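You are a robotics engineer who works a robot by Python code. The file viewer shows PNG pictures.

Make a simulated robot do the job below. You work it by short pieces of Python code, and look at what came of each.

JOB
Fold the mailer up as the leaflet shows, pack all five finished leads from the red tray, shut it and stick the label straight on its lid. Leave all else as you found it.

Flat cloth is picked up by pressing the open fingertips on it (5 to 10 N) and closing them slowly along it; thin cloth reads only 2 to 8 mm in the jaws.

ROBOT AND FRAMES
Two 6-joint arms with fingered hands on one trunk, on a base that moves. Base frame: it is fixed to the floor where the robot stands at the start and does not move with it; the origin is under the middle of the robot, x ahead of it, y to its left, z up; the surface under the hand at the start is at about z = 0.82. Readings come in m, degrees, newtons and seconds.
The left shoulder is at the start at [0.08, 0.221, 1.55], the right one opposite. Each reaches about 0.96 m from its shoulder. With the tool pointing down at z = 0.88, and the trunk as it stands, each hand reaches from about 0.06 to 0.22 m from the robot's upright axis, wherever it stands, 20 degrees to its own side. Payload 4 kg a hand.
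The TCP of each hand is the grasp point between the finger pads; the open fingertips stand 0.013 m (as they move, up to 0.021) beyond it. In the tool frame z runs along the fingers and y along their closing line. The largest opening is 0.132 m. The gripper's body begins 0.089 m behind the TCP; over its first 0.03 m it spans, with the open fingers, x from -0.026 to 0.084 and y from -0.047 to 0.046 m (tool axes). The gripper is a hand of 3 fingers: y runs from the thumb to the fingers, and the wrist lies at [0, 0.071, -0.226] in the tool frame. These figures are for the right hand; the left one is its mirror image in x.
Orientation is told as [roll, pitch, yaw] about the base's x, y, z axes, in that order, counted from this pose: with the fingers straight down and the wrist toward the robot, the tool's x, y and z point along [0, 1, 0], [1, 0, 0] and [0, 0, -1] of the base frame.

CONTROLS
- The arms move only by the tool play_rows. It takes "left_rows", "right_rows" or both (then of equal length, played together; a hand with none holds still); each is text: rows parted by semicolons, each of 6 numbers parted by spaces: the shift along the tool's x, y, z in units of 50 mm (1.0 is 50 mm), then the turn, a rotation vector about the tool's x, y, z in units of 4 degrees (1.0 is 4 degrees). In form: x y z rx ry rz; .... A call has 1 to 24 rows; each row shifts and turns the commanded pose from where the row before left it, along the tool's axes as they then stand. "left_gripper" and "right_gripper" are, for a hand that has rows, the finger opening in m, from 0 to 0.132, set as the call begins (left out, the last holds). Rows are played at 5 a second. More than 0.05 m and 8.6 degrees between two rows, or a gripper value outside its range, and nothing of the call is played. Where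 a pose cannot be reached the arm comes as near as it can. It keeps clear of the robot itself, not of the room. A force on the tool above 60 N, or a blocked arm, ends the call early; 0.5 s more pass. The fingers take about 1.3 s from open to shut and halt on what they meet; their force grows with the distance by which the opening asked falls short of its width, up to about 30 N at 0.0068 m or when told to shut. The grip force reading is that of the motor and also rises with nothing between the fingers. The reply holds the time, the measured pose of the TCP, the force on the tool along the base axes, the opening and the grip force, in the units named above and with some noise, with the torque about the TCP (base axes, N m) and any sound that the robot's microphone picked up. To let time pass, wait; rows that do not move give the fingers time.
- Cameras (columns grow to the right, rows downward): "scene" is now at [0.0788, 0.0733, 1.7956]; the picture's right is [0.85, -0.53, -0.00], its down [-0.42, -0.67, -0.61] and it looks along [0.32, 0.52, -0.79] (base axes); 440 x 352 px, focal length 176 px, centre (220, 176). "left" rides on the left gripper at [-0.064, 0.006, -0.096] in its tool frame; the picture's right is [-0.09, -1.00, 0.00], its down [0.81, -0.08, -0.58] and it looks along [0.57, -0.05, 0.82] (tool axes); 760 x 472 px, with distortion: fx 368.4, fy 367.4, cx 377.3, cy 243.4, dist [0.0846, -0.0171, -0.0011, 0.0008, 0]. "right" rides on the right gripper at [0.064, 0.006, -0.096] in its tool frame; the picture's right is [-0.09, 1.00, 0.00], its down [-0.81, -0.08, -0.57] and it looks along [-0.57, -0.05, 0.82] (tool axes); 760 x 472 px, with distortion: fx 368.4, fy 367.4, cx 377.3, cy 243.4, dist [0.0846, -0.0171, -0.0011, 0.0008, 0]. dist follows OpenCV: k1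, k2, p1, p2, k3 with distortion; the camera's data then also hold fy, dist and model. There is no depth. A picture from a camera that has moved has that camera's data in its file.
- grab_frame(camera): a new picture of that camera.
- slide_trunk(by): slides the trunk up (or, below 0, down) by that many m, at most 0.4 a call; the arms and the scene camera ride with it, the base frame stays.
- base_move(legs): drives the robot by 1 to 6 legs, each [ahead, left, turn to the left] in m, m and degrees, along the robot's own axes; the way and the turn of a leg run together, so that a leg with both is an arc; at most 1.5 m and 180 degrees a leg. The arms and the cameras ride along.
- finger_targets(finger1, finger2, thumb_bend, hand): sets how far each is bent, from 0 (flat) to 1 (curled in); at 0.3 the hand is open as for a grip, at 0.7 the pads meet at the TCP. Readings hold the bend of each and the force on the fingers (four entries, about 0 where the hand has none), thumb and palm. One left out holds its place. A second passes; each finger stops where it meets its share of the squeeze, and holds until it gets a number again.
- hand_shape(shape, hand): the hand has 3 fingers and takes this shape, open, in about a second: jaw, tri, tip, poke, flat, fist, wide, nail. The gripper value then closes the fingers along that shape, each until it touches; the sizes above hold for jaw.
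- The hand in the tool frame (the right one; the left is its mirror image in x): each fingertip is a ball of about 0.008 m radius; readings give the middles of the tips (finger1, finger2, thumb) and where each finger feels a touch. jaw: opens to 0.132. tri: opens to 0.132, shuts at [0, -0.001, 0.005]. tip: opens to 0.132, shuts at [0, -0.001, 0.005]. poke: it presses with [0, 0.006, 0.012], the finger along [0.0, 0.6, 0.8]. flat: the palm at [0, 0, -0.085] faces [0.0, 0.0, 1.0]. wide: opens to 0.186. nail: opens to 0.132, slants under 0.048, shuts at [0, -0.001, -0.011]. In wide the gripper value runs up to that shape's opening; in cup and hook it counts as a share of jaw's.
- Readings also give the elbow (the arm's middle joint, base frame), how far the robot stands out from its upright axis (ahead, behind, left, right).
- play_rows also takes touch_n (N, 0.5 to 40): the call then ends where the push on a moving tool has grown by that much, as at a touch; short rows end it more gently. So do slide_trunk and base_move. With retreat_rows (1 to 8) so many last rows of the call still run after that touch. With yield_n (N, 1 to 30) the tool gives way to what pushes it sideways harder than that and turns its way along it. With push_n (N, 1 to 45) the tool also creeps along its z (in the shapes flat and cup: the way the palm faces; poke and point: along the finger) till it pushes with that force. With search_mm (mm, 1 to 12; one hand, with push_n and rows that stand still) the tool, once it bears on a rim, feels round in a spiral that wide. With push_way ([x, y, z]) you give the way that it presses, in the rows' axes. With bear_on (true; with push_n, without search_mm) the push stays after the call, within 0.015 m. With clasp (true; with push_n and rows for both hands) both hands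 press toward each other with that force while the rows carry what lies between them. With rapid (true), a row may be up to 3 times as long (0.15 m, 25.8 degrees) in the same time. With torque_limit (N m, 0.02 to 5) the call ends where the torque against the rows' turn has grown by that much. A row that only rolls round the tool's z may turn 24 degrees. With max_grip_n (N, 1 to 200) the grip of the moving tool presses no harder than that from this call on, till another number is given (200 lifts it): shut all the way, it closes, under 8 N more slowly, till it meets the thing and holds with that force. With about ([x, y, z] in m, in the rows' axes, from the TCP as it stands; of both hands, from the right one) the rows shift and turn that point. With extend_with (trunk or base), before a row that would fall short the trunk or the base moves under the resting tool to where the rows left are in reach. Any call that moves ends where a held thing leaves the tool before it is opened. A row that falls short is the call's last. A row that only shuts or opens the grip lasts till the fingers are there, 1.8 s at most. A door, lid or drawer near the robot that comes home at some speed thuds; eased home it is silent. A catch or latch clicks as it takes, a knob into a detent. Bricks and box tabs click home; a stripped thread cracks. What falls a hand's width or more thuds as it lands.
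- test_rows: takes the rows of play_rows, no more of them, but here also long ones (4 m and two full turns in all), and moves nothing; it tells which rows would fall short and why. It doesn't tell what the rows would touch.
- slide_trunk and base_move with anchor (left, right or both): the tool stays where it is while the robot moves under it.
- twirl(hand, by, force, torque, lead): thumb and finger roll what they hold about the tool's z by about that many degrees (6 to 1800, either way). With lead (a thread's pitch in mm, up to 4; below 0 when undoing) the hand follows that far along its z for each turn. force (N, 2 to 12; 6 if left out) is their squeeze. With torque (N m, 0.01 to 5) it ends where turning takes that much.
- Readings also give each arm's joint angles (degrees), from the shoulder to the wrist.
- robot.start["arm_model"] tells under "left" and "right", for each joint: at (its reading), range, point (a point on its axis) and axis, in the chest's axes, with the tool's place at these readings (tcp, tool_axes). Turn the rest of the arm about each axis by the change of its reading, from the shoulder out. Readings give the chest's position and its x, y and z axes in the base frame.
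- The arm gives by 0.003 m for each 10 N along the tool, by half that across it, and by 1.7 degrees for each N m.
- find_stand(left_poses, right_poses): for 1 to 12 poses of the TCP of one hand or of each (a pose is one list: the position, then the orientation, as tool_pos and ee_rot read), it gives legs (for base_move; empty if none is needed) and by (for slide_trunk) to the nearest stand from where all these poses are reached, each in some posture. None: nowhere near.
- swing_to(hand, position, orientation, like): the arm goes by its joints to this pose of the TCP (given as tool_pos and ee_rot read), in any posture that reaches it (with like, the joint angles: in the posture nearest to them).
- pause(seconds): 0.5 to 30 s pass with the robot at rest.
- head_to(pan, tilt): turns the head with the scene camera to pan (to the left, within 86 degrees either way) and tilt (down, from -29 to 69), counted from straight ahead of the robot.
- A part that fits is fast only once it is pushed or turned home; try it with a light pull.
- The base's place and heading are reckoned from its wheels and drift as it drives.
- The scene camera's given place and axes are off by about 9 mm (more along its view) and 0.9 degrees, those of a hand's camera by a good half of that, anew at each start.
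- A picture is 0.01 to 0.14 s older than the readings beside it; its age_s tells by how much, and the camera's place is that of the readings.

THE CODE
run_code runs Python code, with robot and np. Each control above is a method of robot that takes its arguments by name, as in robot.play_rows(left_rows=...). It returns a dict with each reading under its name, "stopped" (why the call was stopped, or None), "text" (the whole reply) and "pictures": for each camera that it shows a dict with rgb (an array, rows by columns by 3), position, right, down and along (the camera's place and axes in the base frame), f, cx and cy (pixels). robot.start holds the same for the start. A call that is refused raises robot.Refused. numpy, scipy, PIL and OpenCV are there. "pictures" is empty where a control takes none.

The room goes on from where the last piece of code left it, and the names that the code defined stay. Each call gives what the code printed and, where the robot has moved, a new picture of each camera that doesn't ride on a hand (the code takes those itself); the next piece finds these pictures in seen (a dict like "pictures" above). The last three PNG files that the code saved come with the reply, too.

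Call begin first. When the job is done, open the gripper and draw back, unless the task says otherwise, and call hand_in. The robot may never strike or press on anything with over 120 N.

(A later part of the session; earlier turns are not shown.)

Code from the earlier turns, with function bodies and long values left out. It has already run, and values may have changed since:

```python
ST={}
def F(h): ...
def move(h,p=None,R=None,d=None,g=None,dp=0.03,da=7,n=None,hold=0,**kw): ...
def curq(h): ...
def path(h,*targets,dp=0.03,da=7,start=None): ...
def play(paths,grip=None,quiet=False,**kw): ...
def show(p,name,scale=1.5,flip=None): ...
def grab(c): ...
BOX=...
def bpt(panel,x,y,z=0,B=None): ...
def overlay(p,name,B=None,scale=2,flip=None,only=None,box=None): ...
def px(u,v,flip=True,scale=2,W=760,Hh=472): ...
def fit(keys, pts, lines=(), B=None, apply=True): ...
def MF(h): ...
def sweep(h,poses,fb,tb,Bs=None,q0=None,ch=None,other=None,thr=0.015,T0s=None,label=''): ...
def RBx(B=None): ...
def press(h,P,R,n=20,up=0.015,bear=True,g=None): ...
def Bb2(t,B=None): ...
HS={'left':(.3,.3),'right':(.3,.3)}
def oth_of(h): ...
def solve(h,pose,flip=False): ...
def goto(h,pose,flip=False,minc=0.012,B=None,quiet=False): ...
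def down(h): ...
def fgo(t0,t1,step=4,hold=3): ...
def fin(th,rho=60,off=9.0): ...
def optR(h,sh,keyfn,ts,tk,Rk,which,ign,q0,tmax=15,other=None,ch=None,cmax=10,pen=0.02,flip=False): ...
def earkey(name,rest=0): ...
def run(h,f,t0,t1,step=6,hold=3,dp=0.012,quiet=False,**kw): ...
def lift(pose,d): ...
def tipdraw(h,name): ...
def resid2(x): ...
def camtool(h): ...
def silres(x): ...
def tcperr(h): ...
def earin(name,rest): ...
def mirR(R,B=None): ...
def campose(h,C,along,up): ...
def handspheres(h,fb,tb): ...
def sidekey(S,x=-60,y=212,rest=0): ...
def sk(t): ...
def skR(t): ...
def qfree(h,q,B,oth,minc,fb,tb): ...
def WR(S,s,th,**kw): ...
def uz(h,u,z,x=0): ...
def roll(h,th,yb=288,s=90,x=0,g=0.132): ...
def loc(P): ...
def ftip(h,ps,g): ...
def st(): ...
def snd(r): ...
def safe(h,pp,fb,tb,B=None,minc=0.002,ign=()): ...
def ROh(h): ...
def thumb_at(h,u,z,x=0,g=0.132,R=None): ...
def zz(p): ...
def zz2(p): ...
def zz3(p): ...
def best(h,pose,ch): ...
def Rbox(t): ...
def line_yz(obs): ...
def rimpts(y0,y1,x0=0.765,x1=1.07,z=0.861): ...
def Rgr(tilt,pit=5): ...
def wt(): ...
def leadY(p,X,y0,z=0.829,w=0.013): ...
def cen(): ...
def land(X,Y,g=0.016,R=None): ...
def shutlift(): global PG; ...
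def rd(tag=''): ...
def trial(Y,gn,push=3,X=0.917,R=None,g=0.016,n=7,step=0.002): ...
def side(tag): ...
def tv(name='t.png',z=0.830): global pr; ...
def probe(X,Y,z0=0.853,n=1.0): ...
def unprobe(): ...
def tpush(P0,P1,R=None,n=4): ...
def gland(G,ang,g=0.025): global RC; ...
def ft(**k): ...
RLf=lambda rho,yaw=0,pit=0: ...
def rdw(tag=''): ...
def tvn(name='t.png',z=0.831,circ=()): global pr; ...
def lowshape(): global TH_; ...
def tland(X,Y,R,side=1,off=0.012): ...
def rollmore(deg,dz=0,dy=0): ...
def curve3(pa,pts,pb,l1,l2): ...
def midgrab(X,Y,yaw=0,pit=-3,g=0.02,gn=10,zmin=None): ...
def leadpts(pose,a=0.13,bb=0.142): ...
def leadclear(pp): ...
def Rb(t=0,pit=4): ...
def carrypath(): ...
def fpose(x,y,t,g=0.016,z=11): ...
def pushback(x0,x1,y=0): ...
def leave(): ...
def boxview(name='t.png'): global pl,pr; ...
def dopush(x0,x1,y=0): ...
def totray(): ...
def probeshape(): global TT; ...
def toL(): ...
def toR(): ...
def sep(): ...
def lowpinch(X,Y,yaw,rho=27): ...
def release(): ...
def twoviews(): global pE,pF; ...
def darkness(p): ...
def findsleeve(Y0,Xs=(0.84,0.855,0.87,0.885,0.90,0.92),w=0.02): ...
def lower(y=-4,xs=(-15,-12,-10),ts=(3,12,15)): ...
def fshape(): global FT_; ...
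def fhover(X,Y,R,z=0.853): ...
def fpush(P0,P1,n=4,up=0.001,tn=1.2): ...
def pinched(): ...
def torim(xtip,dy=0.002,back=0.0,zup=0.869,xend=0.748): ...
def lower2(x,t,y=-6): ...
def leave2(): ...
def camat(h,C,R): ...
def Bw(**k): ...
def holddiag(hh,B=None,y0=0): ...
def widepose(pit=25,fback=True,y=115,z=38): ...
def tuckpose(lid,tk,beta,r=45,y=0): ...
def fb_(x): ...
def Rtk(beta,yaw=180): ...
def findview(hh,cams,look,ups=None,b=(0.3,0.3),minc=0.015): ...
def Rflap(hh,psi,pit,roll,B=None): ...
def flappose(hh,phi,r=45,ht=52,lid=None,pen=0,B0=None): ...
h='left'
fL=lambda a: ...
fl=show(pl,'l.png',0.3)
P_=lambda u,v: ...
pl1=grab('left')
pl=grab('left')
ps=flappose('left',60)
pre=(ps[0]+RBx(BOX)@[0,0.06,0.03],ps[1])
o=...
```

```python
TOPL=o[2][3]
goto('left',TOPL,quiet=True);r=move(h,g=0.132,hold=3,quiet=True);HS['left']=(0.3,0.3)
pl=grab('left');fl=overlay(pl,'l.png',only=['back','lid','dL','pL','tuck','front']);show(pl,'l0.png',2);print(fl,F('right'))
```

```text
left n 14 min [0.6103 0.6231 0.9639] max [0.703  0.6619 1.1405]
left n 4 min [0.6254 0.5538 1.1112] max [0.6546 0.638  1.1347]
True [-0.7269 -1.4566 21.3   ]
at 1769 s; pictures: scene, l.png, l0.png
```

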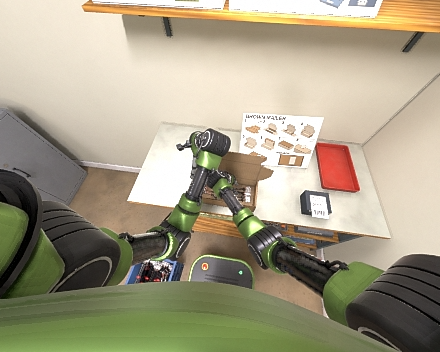

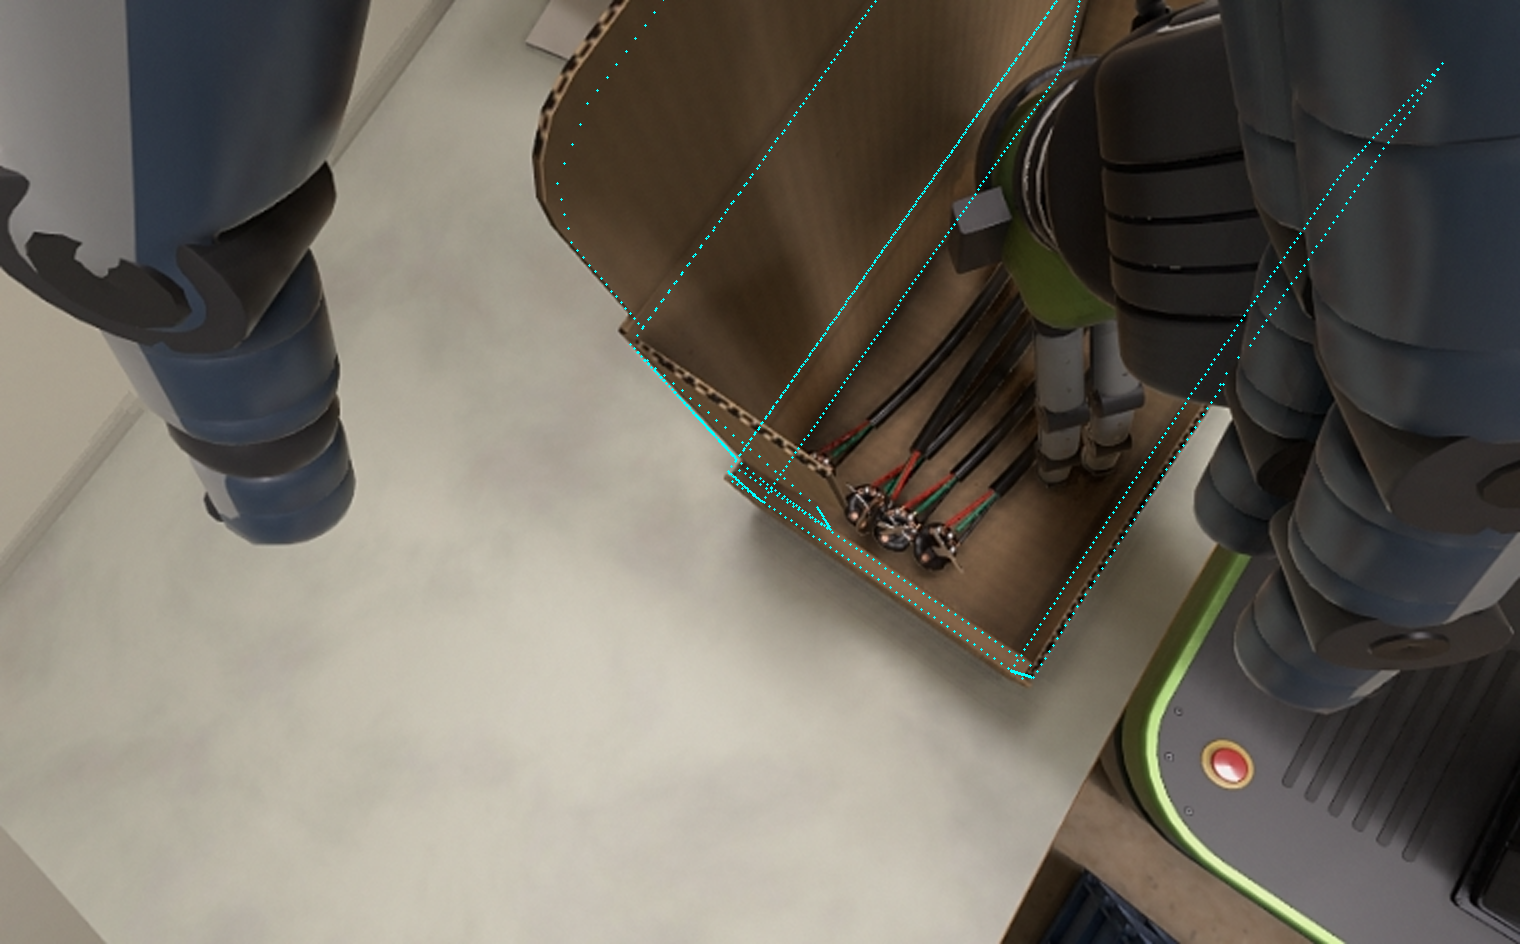

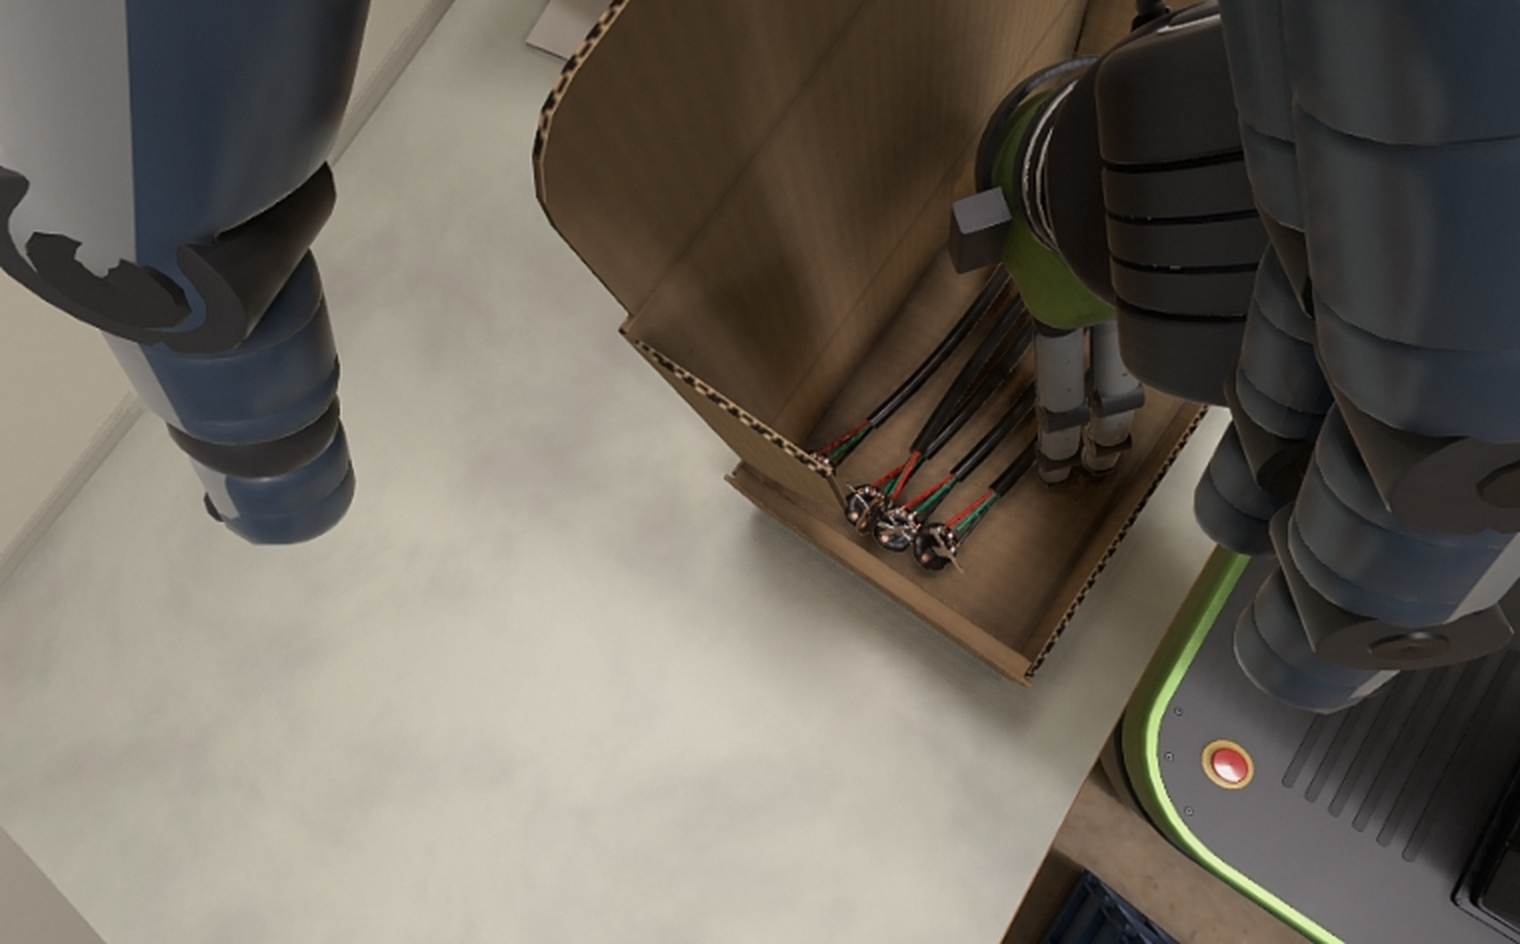

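```python
P_=lambda u,v: px(u,v,flip=fl)
o1=fit(['x','y','a','lid','dL'],[(pl,'dL',269,210,P_(829,467)),(pl,'dL',292,147,P_(632,340)),(pl,'dL',216,210,P_(848,503)),(pl,'lid',298.5,147,P_(623,330)),(pl,'sL',-76.5,231,P_(1029,680)),(pl,'sL',76.5,231,P_(729,475))],[(pl,'front',(-148.5,0),(-148.5,154),P_(1200,412))],apply=False)
overlay(pl,'l.png',Bw(**o1),only=['back','lid','dL','pL','tuck','front'],scale=3,box=(750,300,1800,1150))
```

```text
{'x': 0.6485, 'y': 0.3837, 'a': -2.8722, 'lid': 2.5531, 'dL': 92.8124} res [-0.5 -0.6  0.4 -0.   2.2  1.8  0.1 -0.5 -0.9  0.3  0.4  1.   1.7]
at 1769 s; pictures: l.png
```

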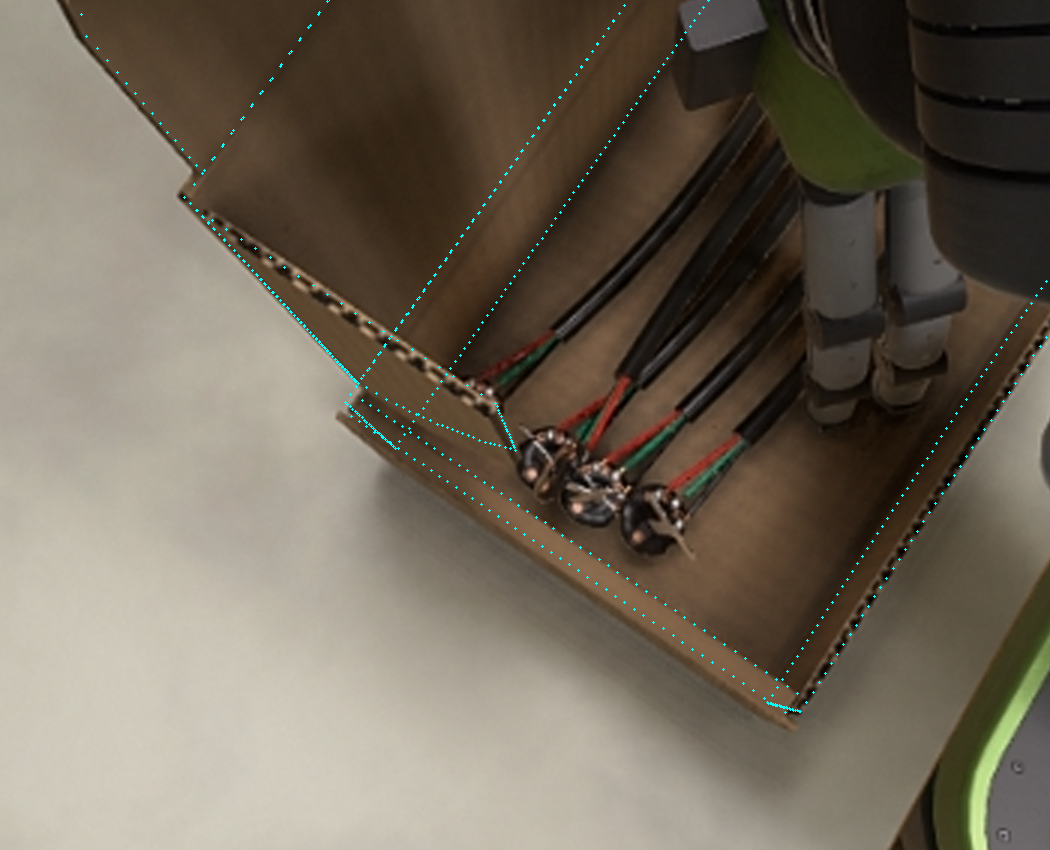

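```python
BOX.update(lid=2.5,dL=92.8,y=0.3848,x=0.6487)
h='left'
r=move(h,d=[-0.02,0.10,0.0],quiet=True)
h='right'
P,R=ST[h]
pp=path(h,(P+[0,0,0.02],R),(P+[-0.003,0,0.085],R),(P+[-0.04,-0.03,0.16],R),(P+[-0.06,-0.2,0.17],R),dp=0.025)
r=play({h:safe(h,pp,0.3,0.3,minc=0.0,ign=('floor','table'))},quiet=True)
r=move(h,g=0.0,hold=7,quiet=True,max_grip_n=20);HS['right']=(0.7,0.7)
ps=flappose('right',-22);pre=(ps[0]+RBx(BOX)@[0,-0.07,0.02],ps[1])
sweep(h,[pre,ps],0.7,0.7,BOX,q0=best('right',pre,None)[0],thr=0.04)
goto(h,pre,quiet=True)
r=play({h:safe(h,path(h,ps,dp=0.02),0.7,0.7,minc=0.005)},quiet=True);st()
pr=grab('right');fr=overlay(pr,'r.png',only=['back','lid','dR','pR','tuck','floor'])
```

```text
right q [15, 32, 59, 10, -103, -96] -> [8, 30, 58, 11, -99, -89] margin 12 minq2 30 bad [] | f_tip/dR 16@1, f_mid/dR 20@1, f_prox/dR 24@1, t_tip/dR 25@1, t_mid/dR 27@1, f_mid/lid 36@1, f_tip/lid 37@1
right n 9 min [0.6095 0.109  0.9013] max [0.6992 0.1812 0.9766]
right n 3 min [0.7224 0.1123 0.9208] max [0.7528 0.115  0.9625]
tcp [ 111.3 -194.2  122.6] f [  99.7 -188.7  123.9] [ 123.5 -190.4  119.5] t [ 110.9 -193.5  120.8] F [-0.3 -0.4 -0.5] ff [0.0, 0.1, 0.0, 0.0, 0.1, 0.0] gap 0.0 M [-0.05, 0.02, 0.01] []
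at 1786 s; pictures: scene, r.png
```

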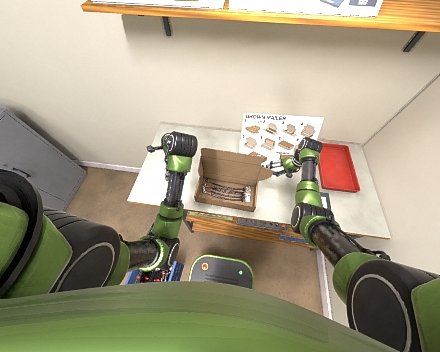

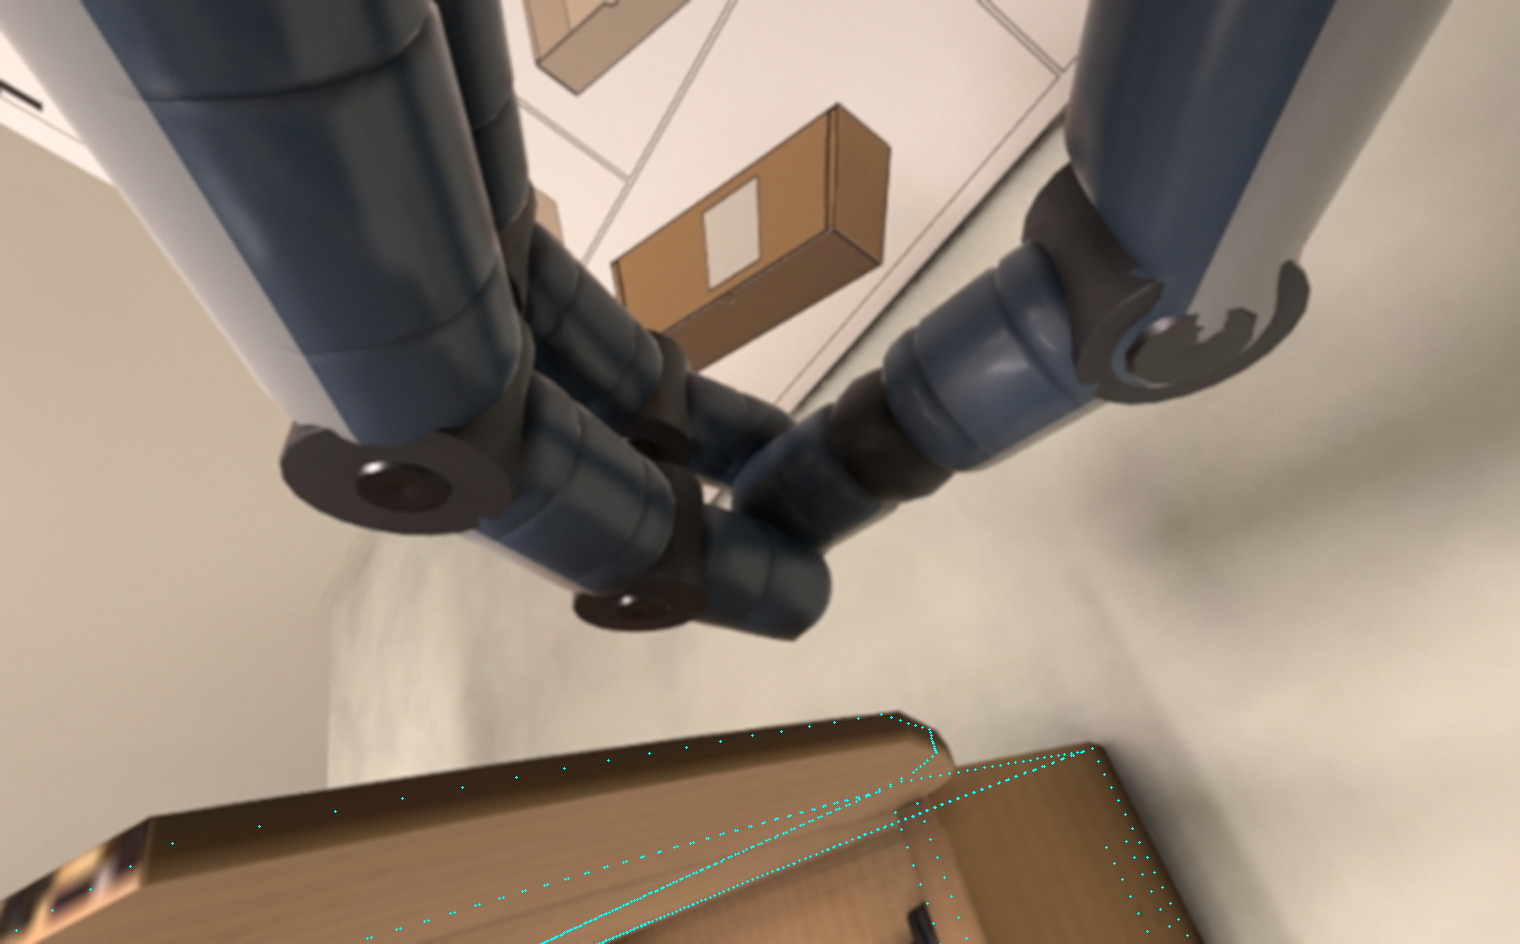

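```python
h='left'
P,R=holddiag('left');P=P+RBx(BOX)@[0.0005,0,0]
goto(h,(P+[-0.05,0.01,0.17],R),quiet=True)
pp=path(h,(P+[-0.008,0,0.09],R),(P+[0,0,0.025],R),dp=0.025)
sweep(h,pp,0.3,0.3,BOX,other=oth_of(h))
r=play({h:safe(h,pp,0.3,0.3,minc=0.001)+[pp[-1]]*2},quiet=True);st()
pl=grab('left');overlay(pl,'l.png',only=['floor','front','back','lid','dR'])
```

```text
left n 9 min [0.6065 0.3971 1.0047] max [0.6381 0.6204 1.1002]
 left q [-33, 5, 107, -38, -96, -117] -> [-31, 9, 81, -38, -77, -105] margin 19 minq2 5 bad [] | f_mid/front 3@5, f_tip/front 3@5, t_tip/back 8@6, t_mid/back 12@6, t_tip/lid 14@4, t_mid/lid 15@5
tcp [ 3.5  0.7 38. ] f [-60.6 -38.8  32.8] [-44.5 -57.2  33.1] t [61.2 50.9 34. ] F [-0.6  0.2 -0.3] ff [0.0, 0.1, 0.0, 0.0, 0.1, 0.0] gap 0.132 M [-0.01, 0.03, -0.01] []
at 1792 s; pictures: scene, l.png
```

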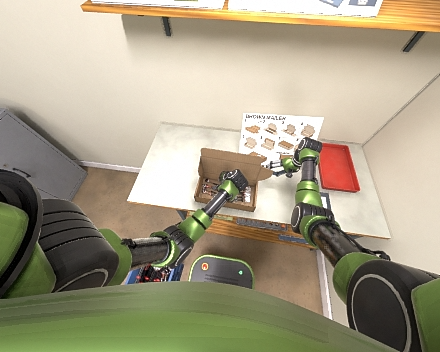

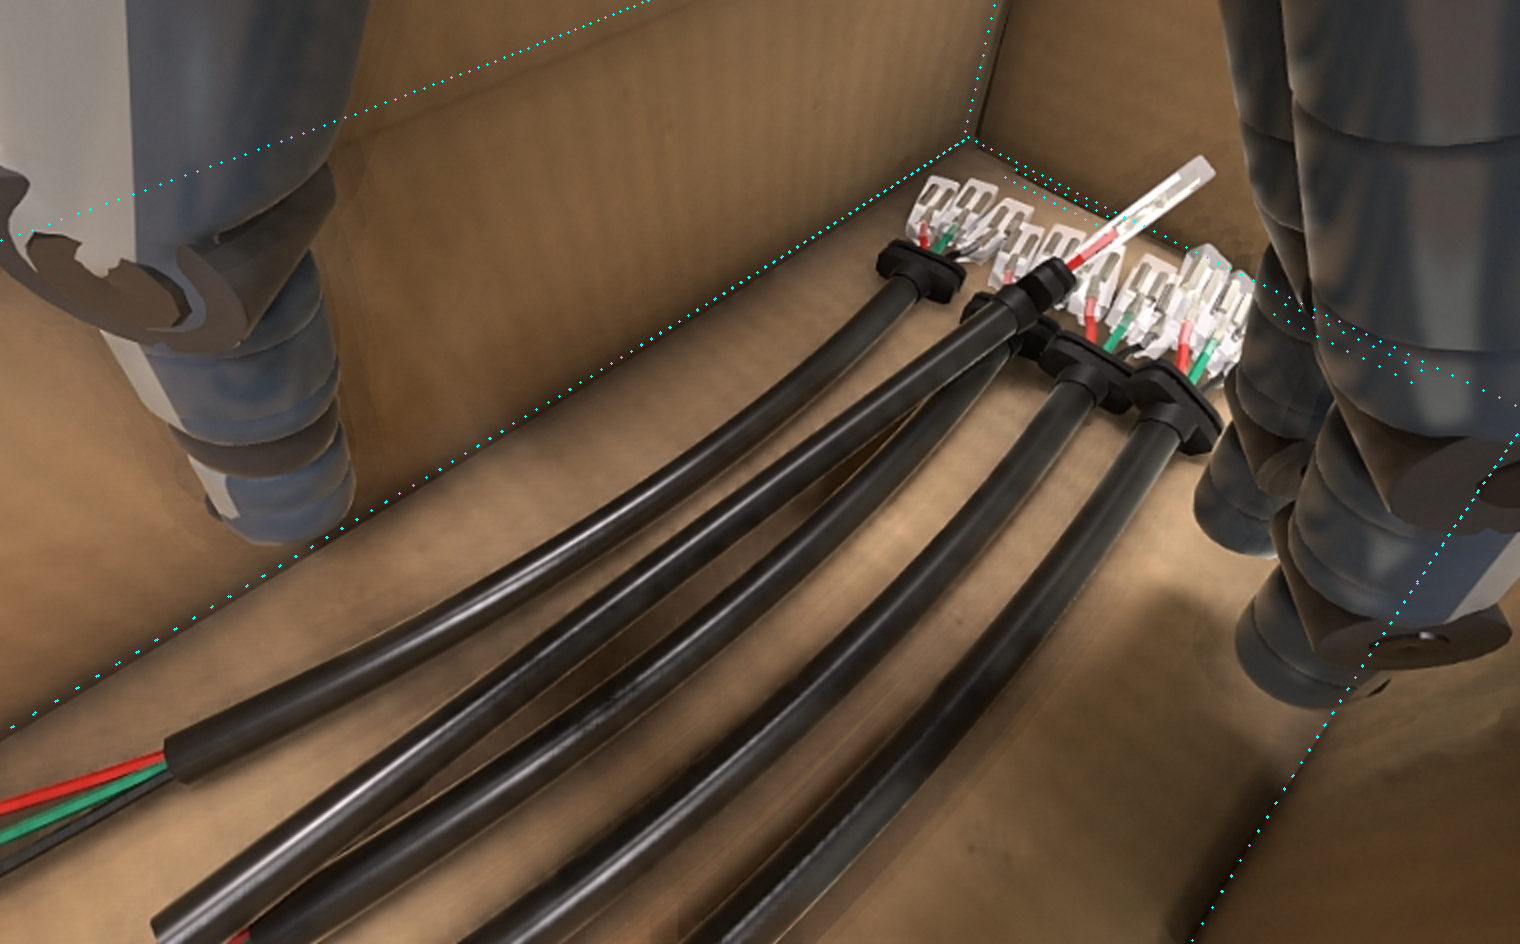

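```python
r=press('left',P,R,n=20,up=0.012);st()
h='right'
fR=lambda a: flappose('right',a,r=44,ht=54)
r=run(h,fR,-22,45,step=5,hold=3,touch_n=9,quiet=True);st()
if not r['stopped']: r=run(h,fR,45,95,step=5,hold=3,touch_n=9,quiet=True);st()
pr=grab('right');overlay(pr,'r.png',Bw(dR=95),only=['back','lid','dR','pR','tuck','floor'])
```

```text
!! stopped in row 5 (left hand): the force on the tool changed by as much as was asked; the commanded pose now lies on the row's line, as far along as the tool got
left p [0.6538 0.3841 0.8331] rpy [   0.2   -0.3 -141.7] F [-3.   3.3 18.5] gap 0.1314 gf 0.0 ff [5.5, 6.7, 0.0, 0.0, 6.7, 0.0] q [-31.1, 10.0, 0.0, 74.8, -38.8, -73.1, -102.1]
tcp [ 5.2 -0.5  9.8] f [-58.8 -40.9   5.6] [-44.3 -59.1   4.6] t [63.4 49.5  5.4] F [-3.   3.3 18.5] ff [5.5, 6.7, 0.0, 0.0, 6.7, 0.0] gap 0.1314 M [-0.28, 0.24, -0.16] []
mean [-4.29  2.68 20.01] [ 2.56 -2.6  -1.  ]
tcp [  63.2 -193.9  121.5] f [  51.8 -187.3  121.2] [  76.  -191.2  120.3] t [  63.  -192.9  119.8] F [ 1.6 -1.4 -0.5] ff [0.0, 0.0, 0.0, 0.1, 0.0, 0.1] gap 0.0 M [-0.01, -0.04, 0.05] []
mean [-3.25  2.55 19.16] [ 0.2  -2.14  0.48]
tcp [  40.  -161.1  121.2] f [  29.8 -152.9  120.3] [  53.1 -160.2  121.7] t [  40.2 -159.9  119.6] F [ 0.2 -2.   0.5] ff [0.0, 0.1, 0.1, 0.1, 0.0, 0.0] gap 0.0 M [-0.03, 0.0, 0.04] []
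at 1803 s; pictures: scene, r.png
```

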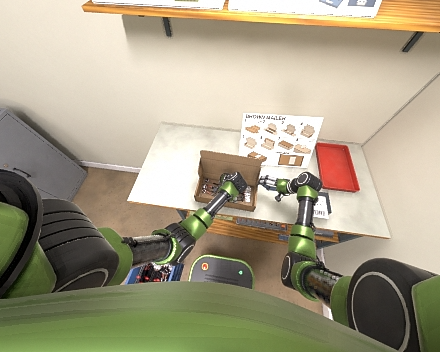

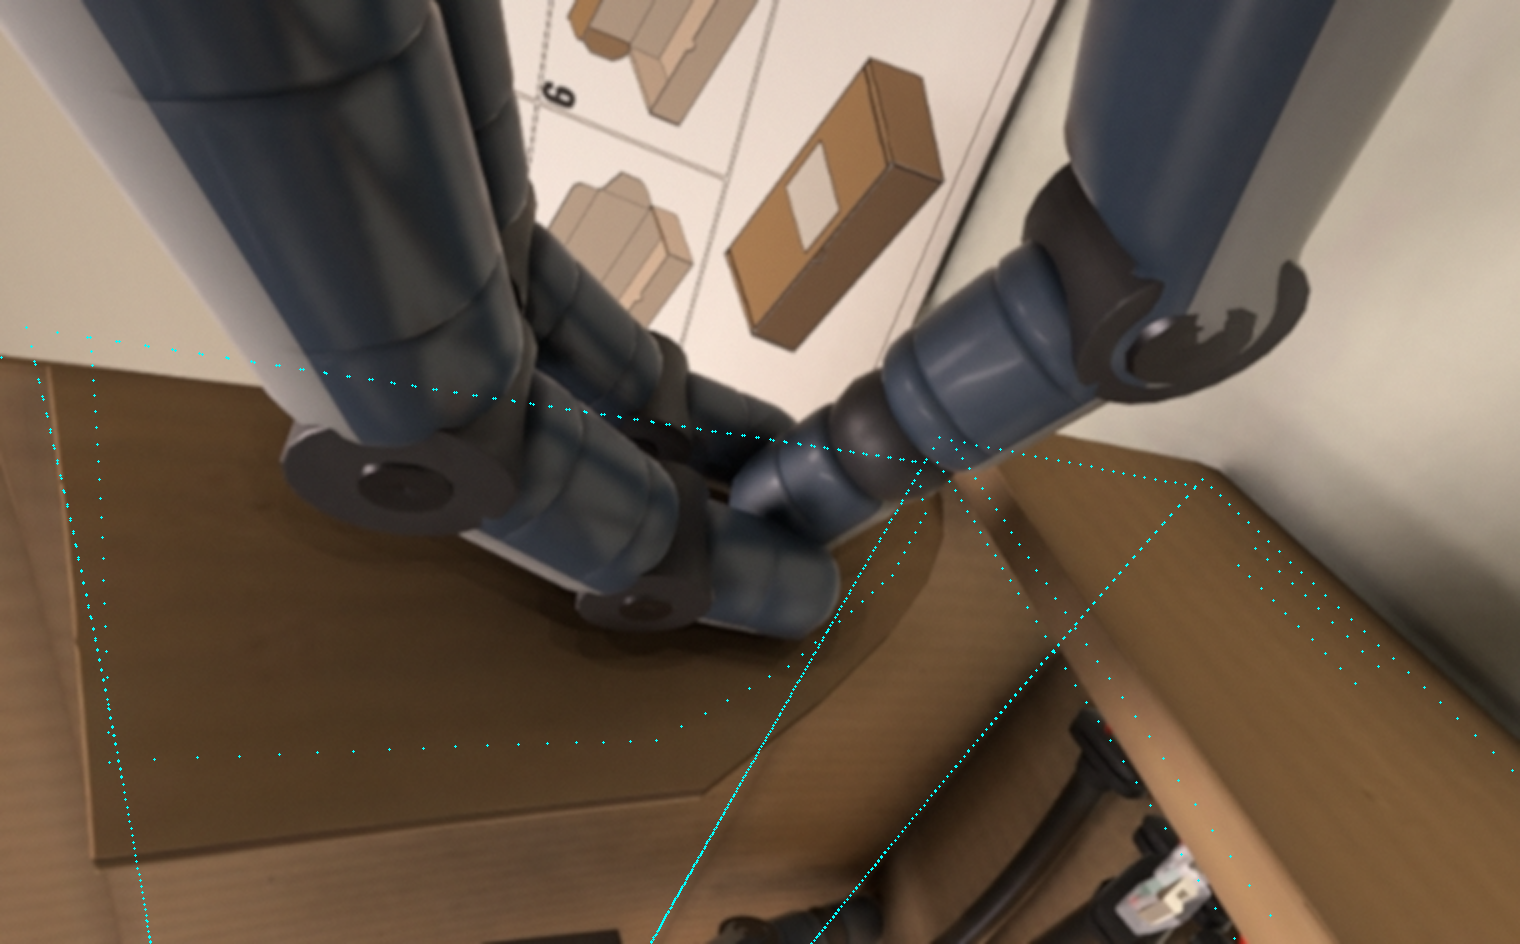

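```python
r=run(h,fR,95,115,step=5,hold=12,touch_n=9,quiet=True);st()
pr1=grab('right');show(pr1,'r0.png',1)
r=run(h,fR,115,60,step=8,hold=1,quiet=True)
BOX.update(dR=88,lid=5)
ps=flappose('right',60);pre=(ps[0]+RBx(BOX)@[0,-0.06,0.03],ps[1])
r=play({h:path(h,pre,dp=0.025)},quiet=True)
r=move(h,g=0.1,hold=3,quiet=True);HS['right']=(0.4,0.4)
Tl=loc(TOPL[0]);TOPR=(bpt('floor',Tl[0],-Tl[1],Tl[2]),mirR(TOPL[1]))
goto(h,TOPR,quiet=True);r=move(h,g=0.132,hold=3,quiet=True);HS['right']=(0.3,0.3)
pr=grab('right');fr=overlay(pr,'r.png',only=['back','lid','dR','pR','tuck','front']);show(pr,'r0.png',2);print(fr,F('left'))
```

```text
mean [-2.8   2.37 19.58] [-0.3  -2.23 -0.02]
tcp [  20.1 -137.9  120.9] f [  10.5 -128.9  119.9] [  32.5 -139.3  122.1] t [  20.3 -136.7  119.3] F [-0.9 -2.1  0.9] ff [0.0, 0.0, 0.0, 0.0, 0.0, 0.1] gap 0.0 M [0.01, 0.0, -0.04] []
right n 15 min [0.5896 0.0467 0.9334] max [0.6786 0.1371 1.0156]
right n 6 min [0.6049 0.0746 1.0329] max [0.638  0.2181 1.1119]
True [-0.7152  1.1395 19.4   ]
at 1821 s; pictures: scene, r.png, r0.png
```

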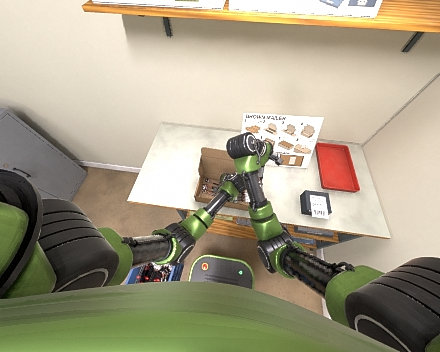

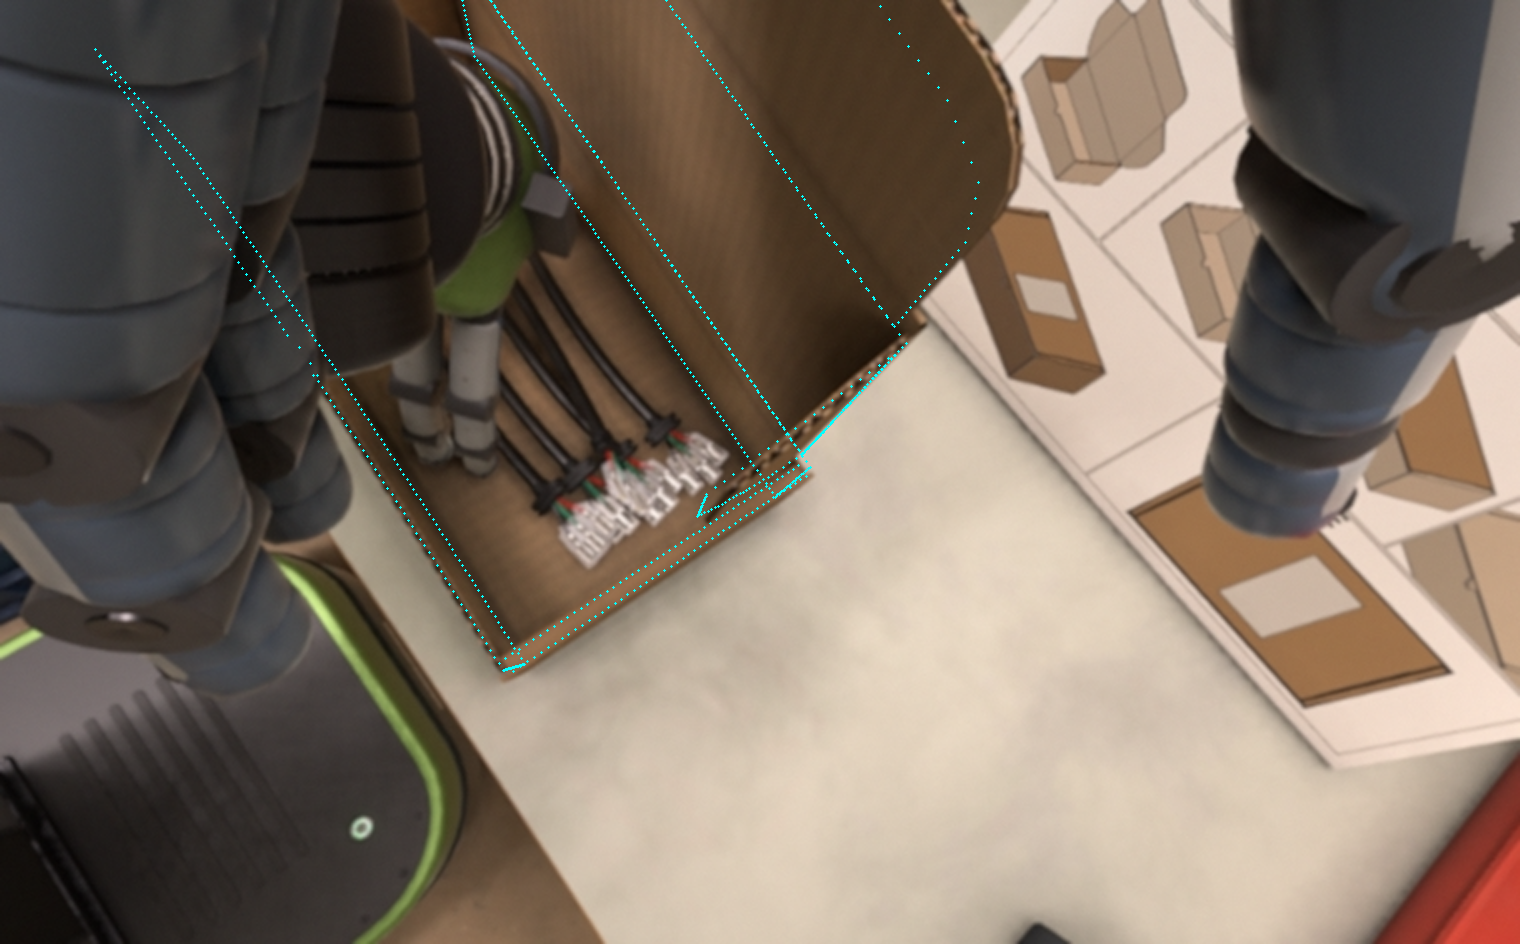

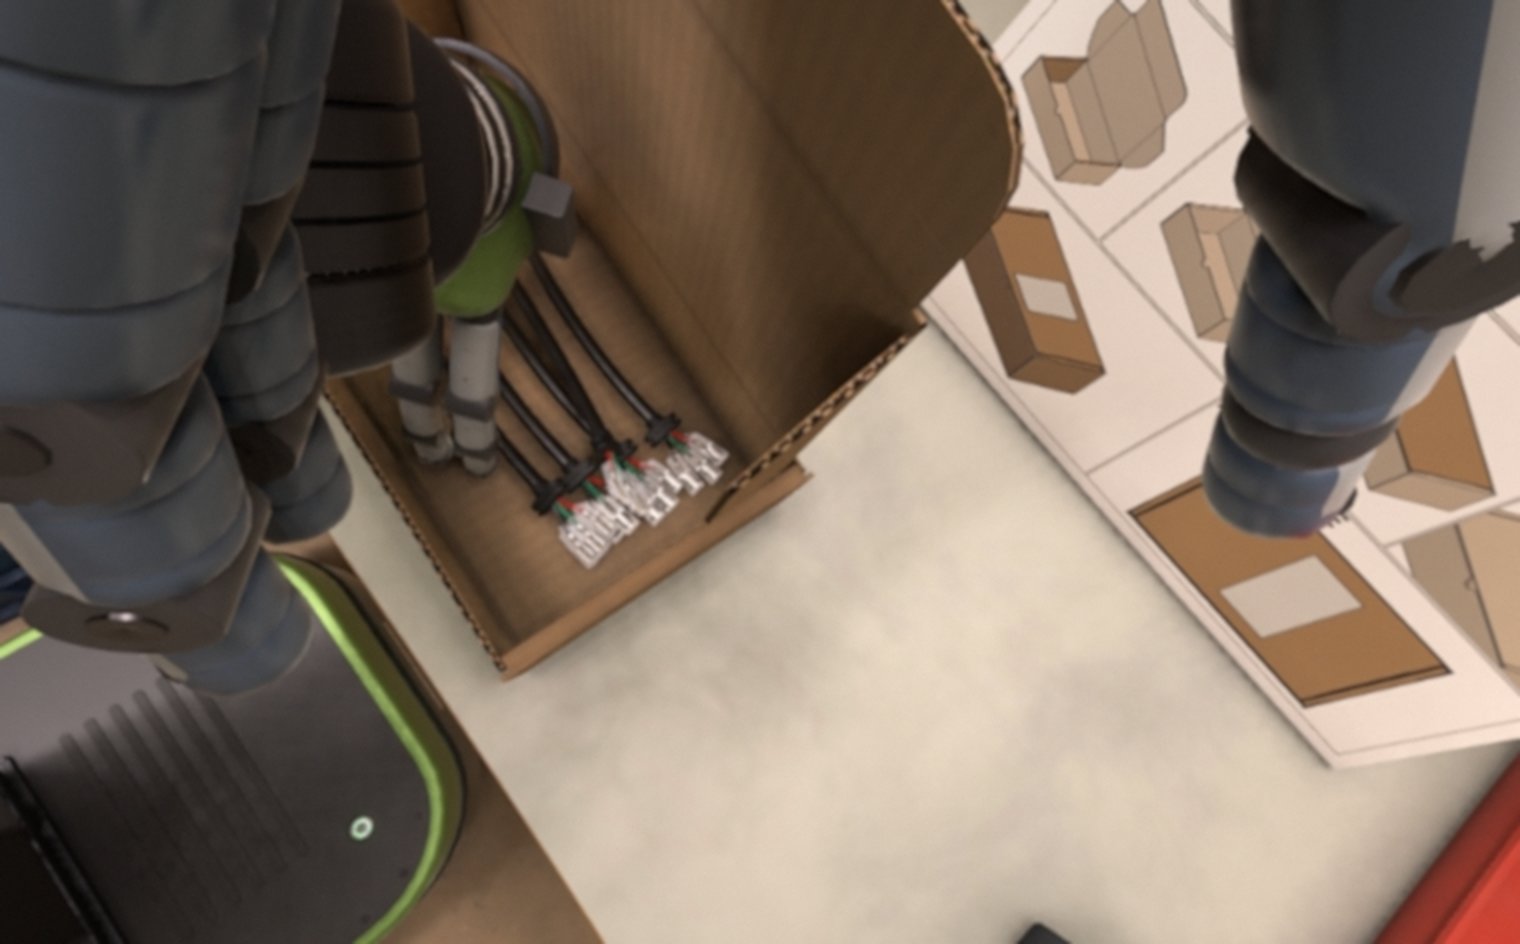

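```python
P_=lambda u,v: px(u,v,flip=fr)
o1=fit(['x','y','a','lid','dR'],[(pr,'dR',269,-210,P_(735,490)),(pr,'dR',292,-147,P_(915,332)),(pr,'dR',216,-210,P_(708,520)),(pr,'lid',298.5,-147,P_(924,323)),(pr,'sR',-76.5,-231,P_(507,677)),(pr,'sR',76.5,-231,P_(808,475))],[(pr,'front',(-148.5,0),(-148.5,154),P_(330,392))],apply=False)
overlay(pr,'r.png',Bw(**o1),only=['back','lid','dR','pR','tuck','front'],scale=3,box=(600,350,1650,1150))
```

```text
{'x': 0.6467, 'y': 0.3857, 'a': -1.9246, 'lid': 1.8622, 'dR': 83.6452} res [ 0.4 -0.3 -0.1 -0.5 -2.3  1.1 -0.3 -0.3  1.   0.4 -0.4  2.8  3.5]
at 1821 s; pictures: r.png
```

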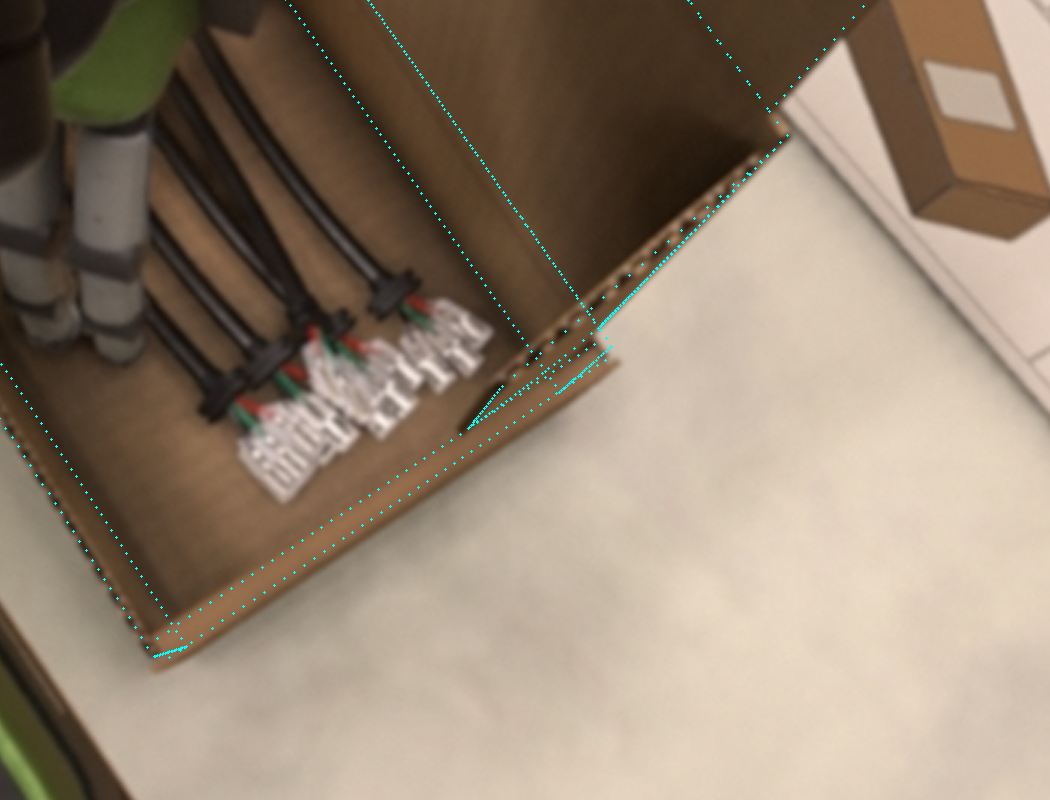

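```python
BOX.update(lid=2,dR=84)
r=move(h,g=0.0,hold=7,quiet=True);HS['right']=(0.7,0.7)
ps=flappose('right',70,r=44,ht=54);pre=(ps[0]+RBx(BOX)@[0,-0.05,0.03],ps[1])
goto(h,pre,quiet=True)
r=play({h:path(h,ps,dp=0.02)},quiet=True)
a0=70
for a in (80,92,100,108):
    r=run(h,fR,a0,a,step=5,hold=4,touch_n=9,quiet=True);a0=a
    print(a,loc(wt()[0]),MF('right'))
r=run(h,fR,108,70,step=8,hold=1,quiet=True)
a0=70
for a in (80,86,92,98):
    r=run(h,fR,a0,a,step=5,hold=5,touch_n=9,quiet=True);a0=a
    print(a,loc(wt()[0]),MF('right'))
```

```text
right n 6 min [0.642  0.1788 1.0075] max [0.6585 0.2084 1.087 ]
right n 11 min [0.6645 0.1563 0.9644] max [0.6898 0.1791 0.9956]
mean [-0.72  1.44 19.99] [0.27 0.18 0.53]
80 [  35.1 -163.7  123.5] [0.27 0.18 0.53]
mean [-1.16  0.78 19.99] [ 0.07 -0.61  0.09]
92 [  32.  -153.1  121.2] [ 0.07 -0.61  0.09]
mean [-1.23  1.56 20.25] [-0.14 -0.74 -0.53]
100 [  33.4 -149.   121.3] [-0.14 -0.74 -0.53]
mean [-0.91  1.45 19.98] [-0.18 -1.28  0.24]
108 [  31.9 -143.1  122. ] [-0.18 -1.28  0.24]
mean [-0.57  1.11 20.07] [ 0.14 -0.03 -0.12]
80 [  34.6 -165.9  121.5] [ 0.14 -0.03 -0.12]
mean [-1.38  1.02 20.35] [-0.36 -0.49 -0.1 ]
86 [  34.2 -158.5  121.1] [-0.36 -0.49 -0.1 ]
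mean [-0.87  1.01 19.46] [-0.01 -0.45  0.  ]
92 [  34.1 -154.7  121.8] [-0.01 -0.45  0.  ]
mean [-0.6   1.33 20.36] [ 0.03 -0.96 -0.07]
98 [  31.7 -151.1  123.3] [ 0.03 -0.96 -0.07]
at 1851 s; pictures: scene
```

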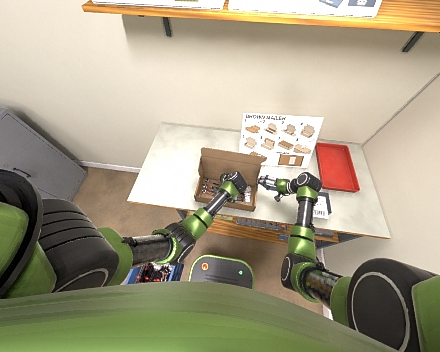

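```python
r=run(h,fR,98,121,step=5,hold=12,touch_n=9,quiet=True);st()
def rtop():
    global pr
    r=run(h,fR,115,60,step=8,hold=1,quiet=True)
    ps=flappose('right',60);pre=(ps[0]+RBx(BOX)@[0,-0.06,0.03],ps[1])
    r=play({h:path(h,pre,dp=0.025)},quiet=True)
    r=move(h,g=0.1,hold=3,quiet=True);HS['right']=(0.4,0.4)
    goto(h,TOPR,quiet=True);r=move(h,g=0.132,hold=3,quiet=True);HS['right']=(0.3,0.3)
    pr=grab('right')
BOX.update(dR=89);rtop()
overlay(pr,'r.png',Bw(**dict(o1,dR=89)),only=['back','lid','dR','pR','tuck','front'],scale=3,box=(600,350,1650,1150))
show(pr,'r0.png',2)
```

```text
mean [-0.48  1.25 19.87] [-0.94 -1.81  0.4 ]
tcp [  20.6 -134.1  121.3] f [  12.  -124.7  121.6] [  32.9 -134.2  121.2] t [  20.9 -133.5  118.4] F [-1.1 -0.8 -0.2] ff [0.0, 0.1, 0.0, 0.0, 0.0, 0.0] gap 0.0002 M [0.03, 0.03, -0.04] []
right n 15 min [0.6342 0.0977 0.9663] max [0.6855 0.1389 1.1492]
right n 4 min [0.6376 0.1341 1.1119] max [0.6406 0.2205 1.1372]
at 1871 s; pictures: scene, r.png, r0.png
```

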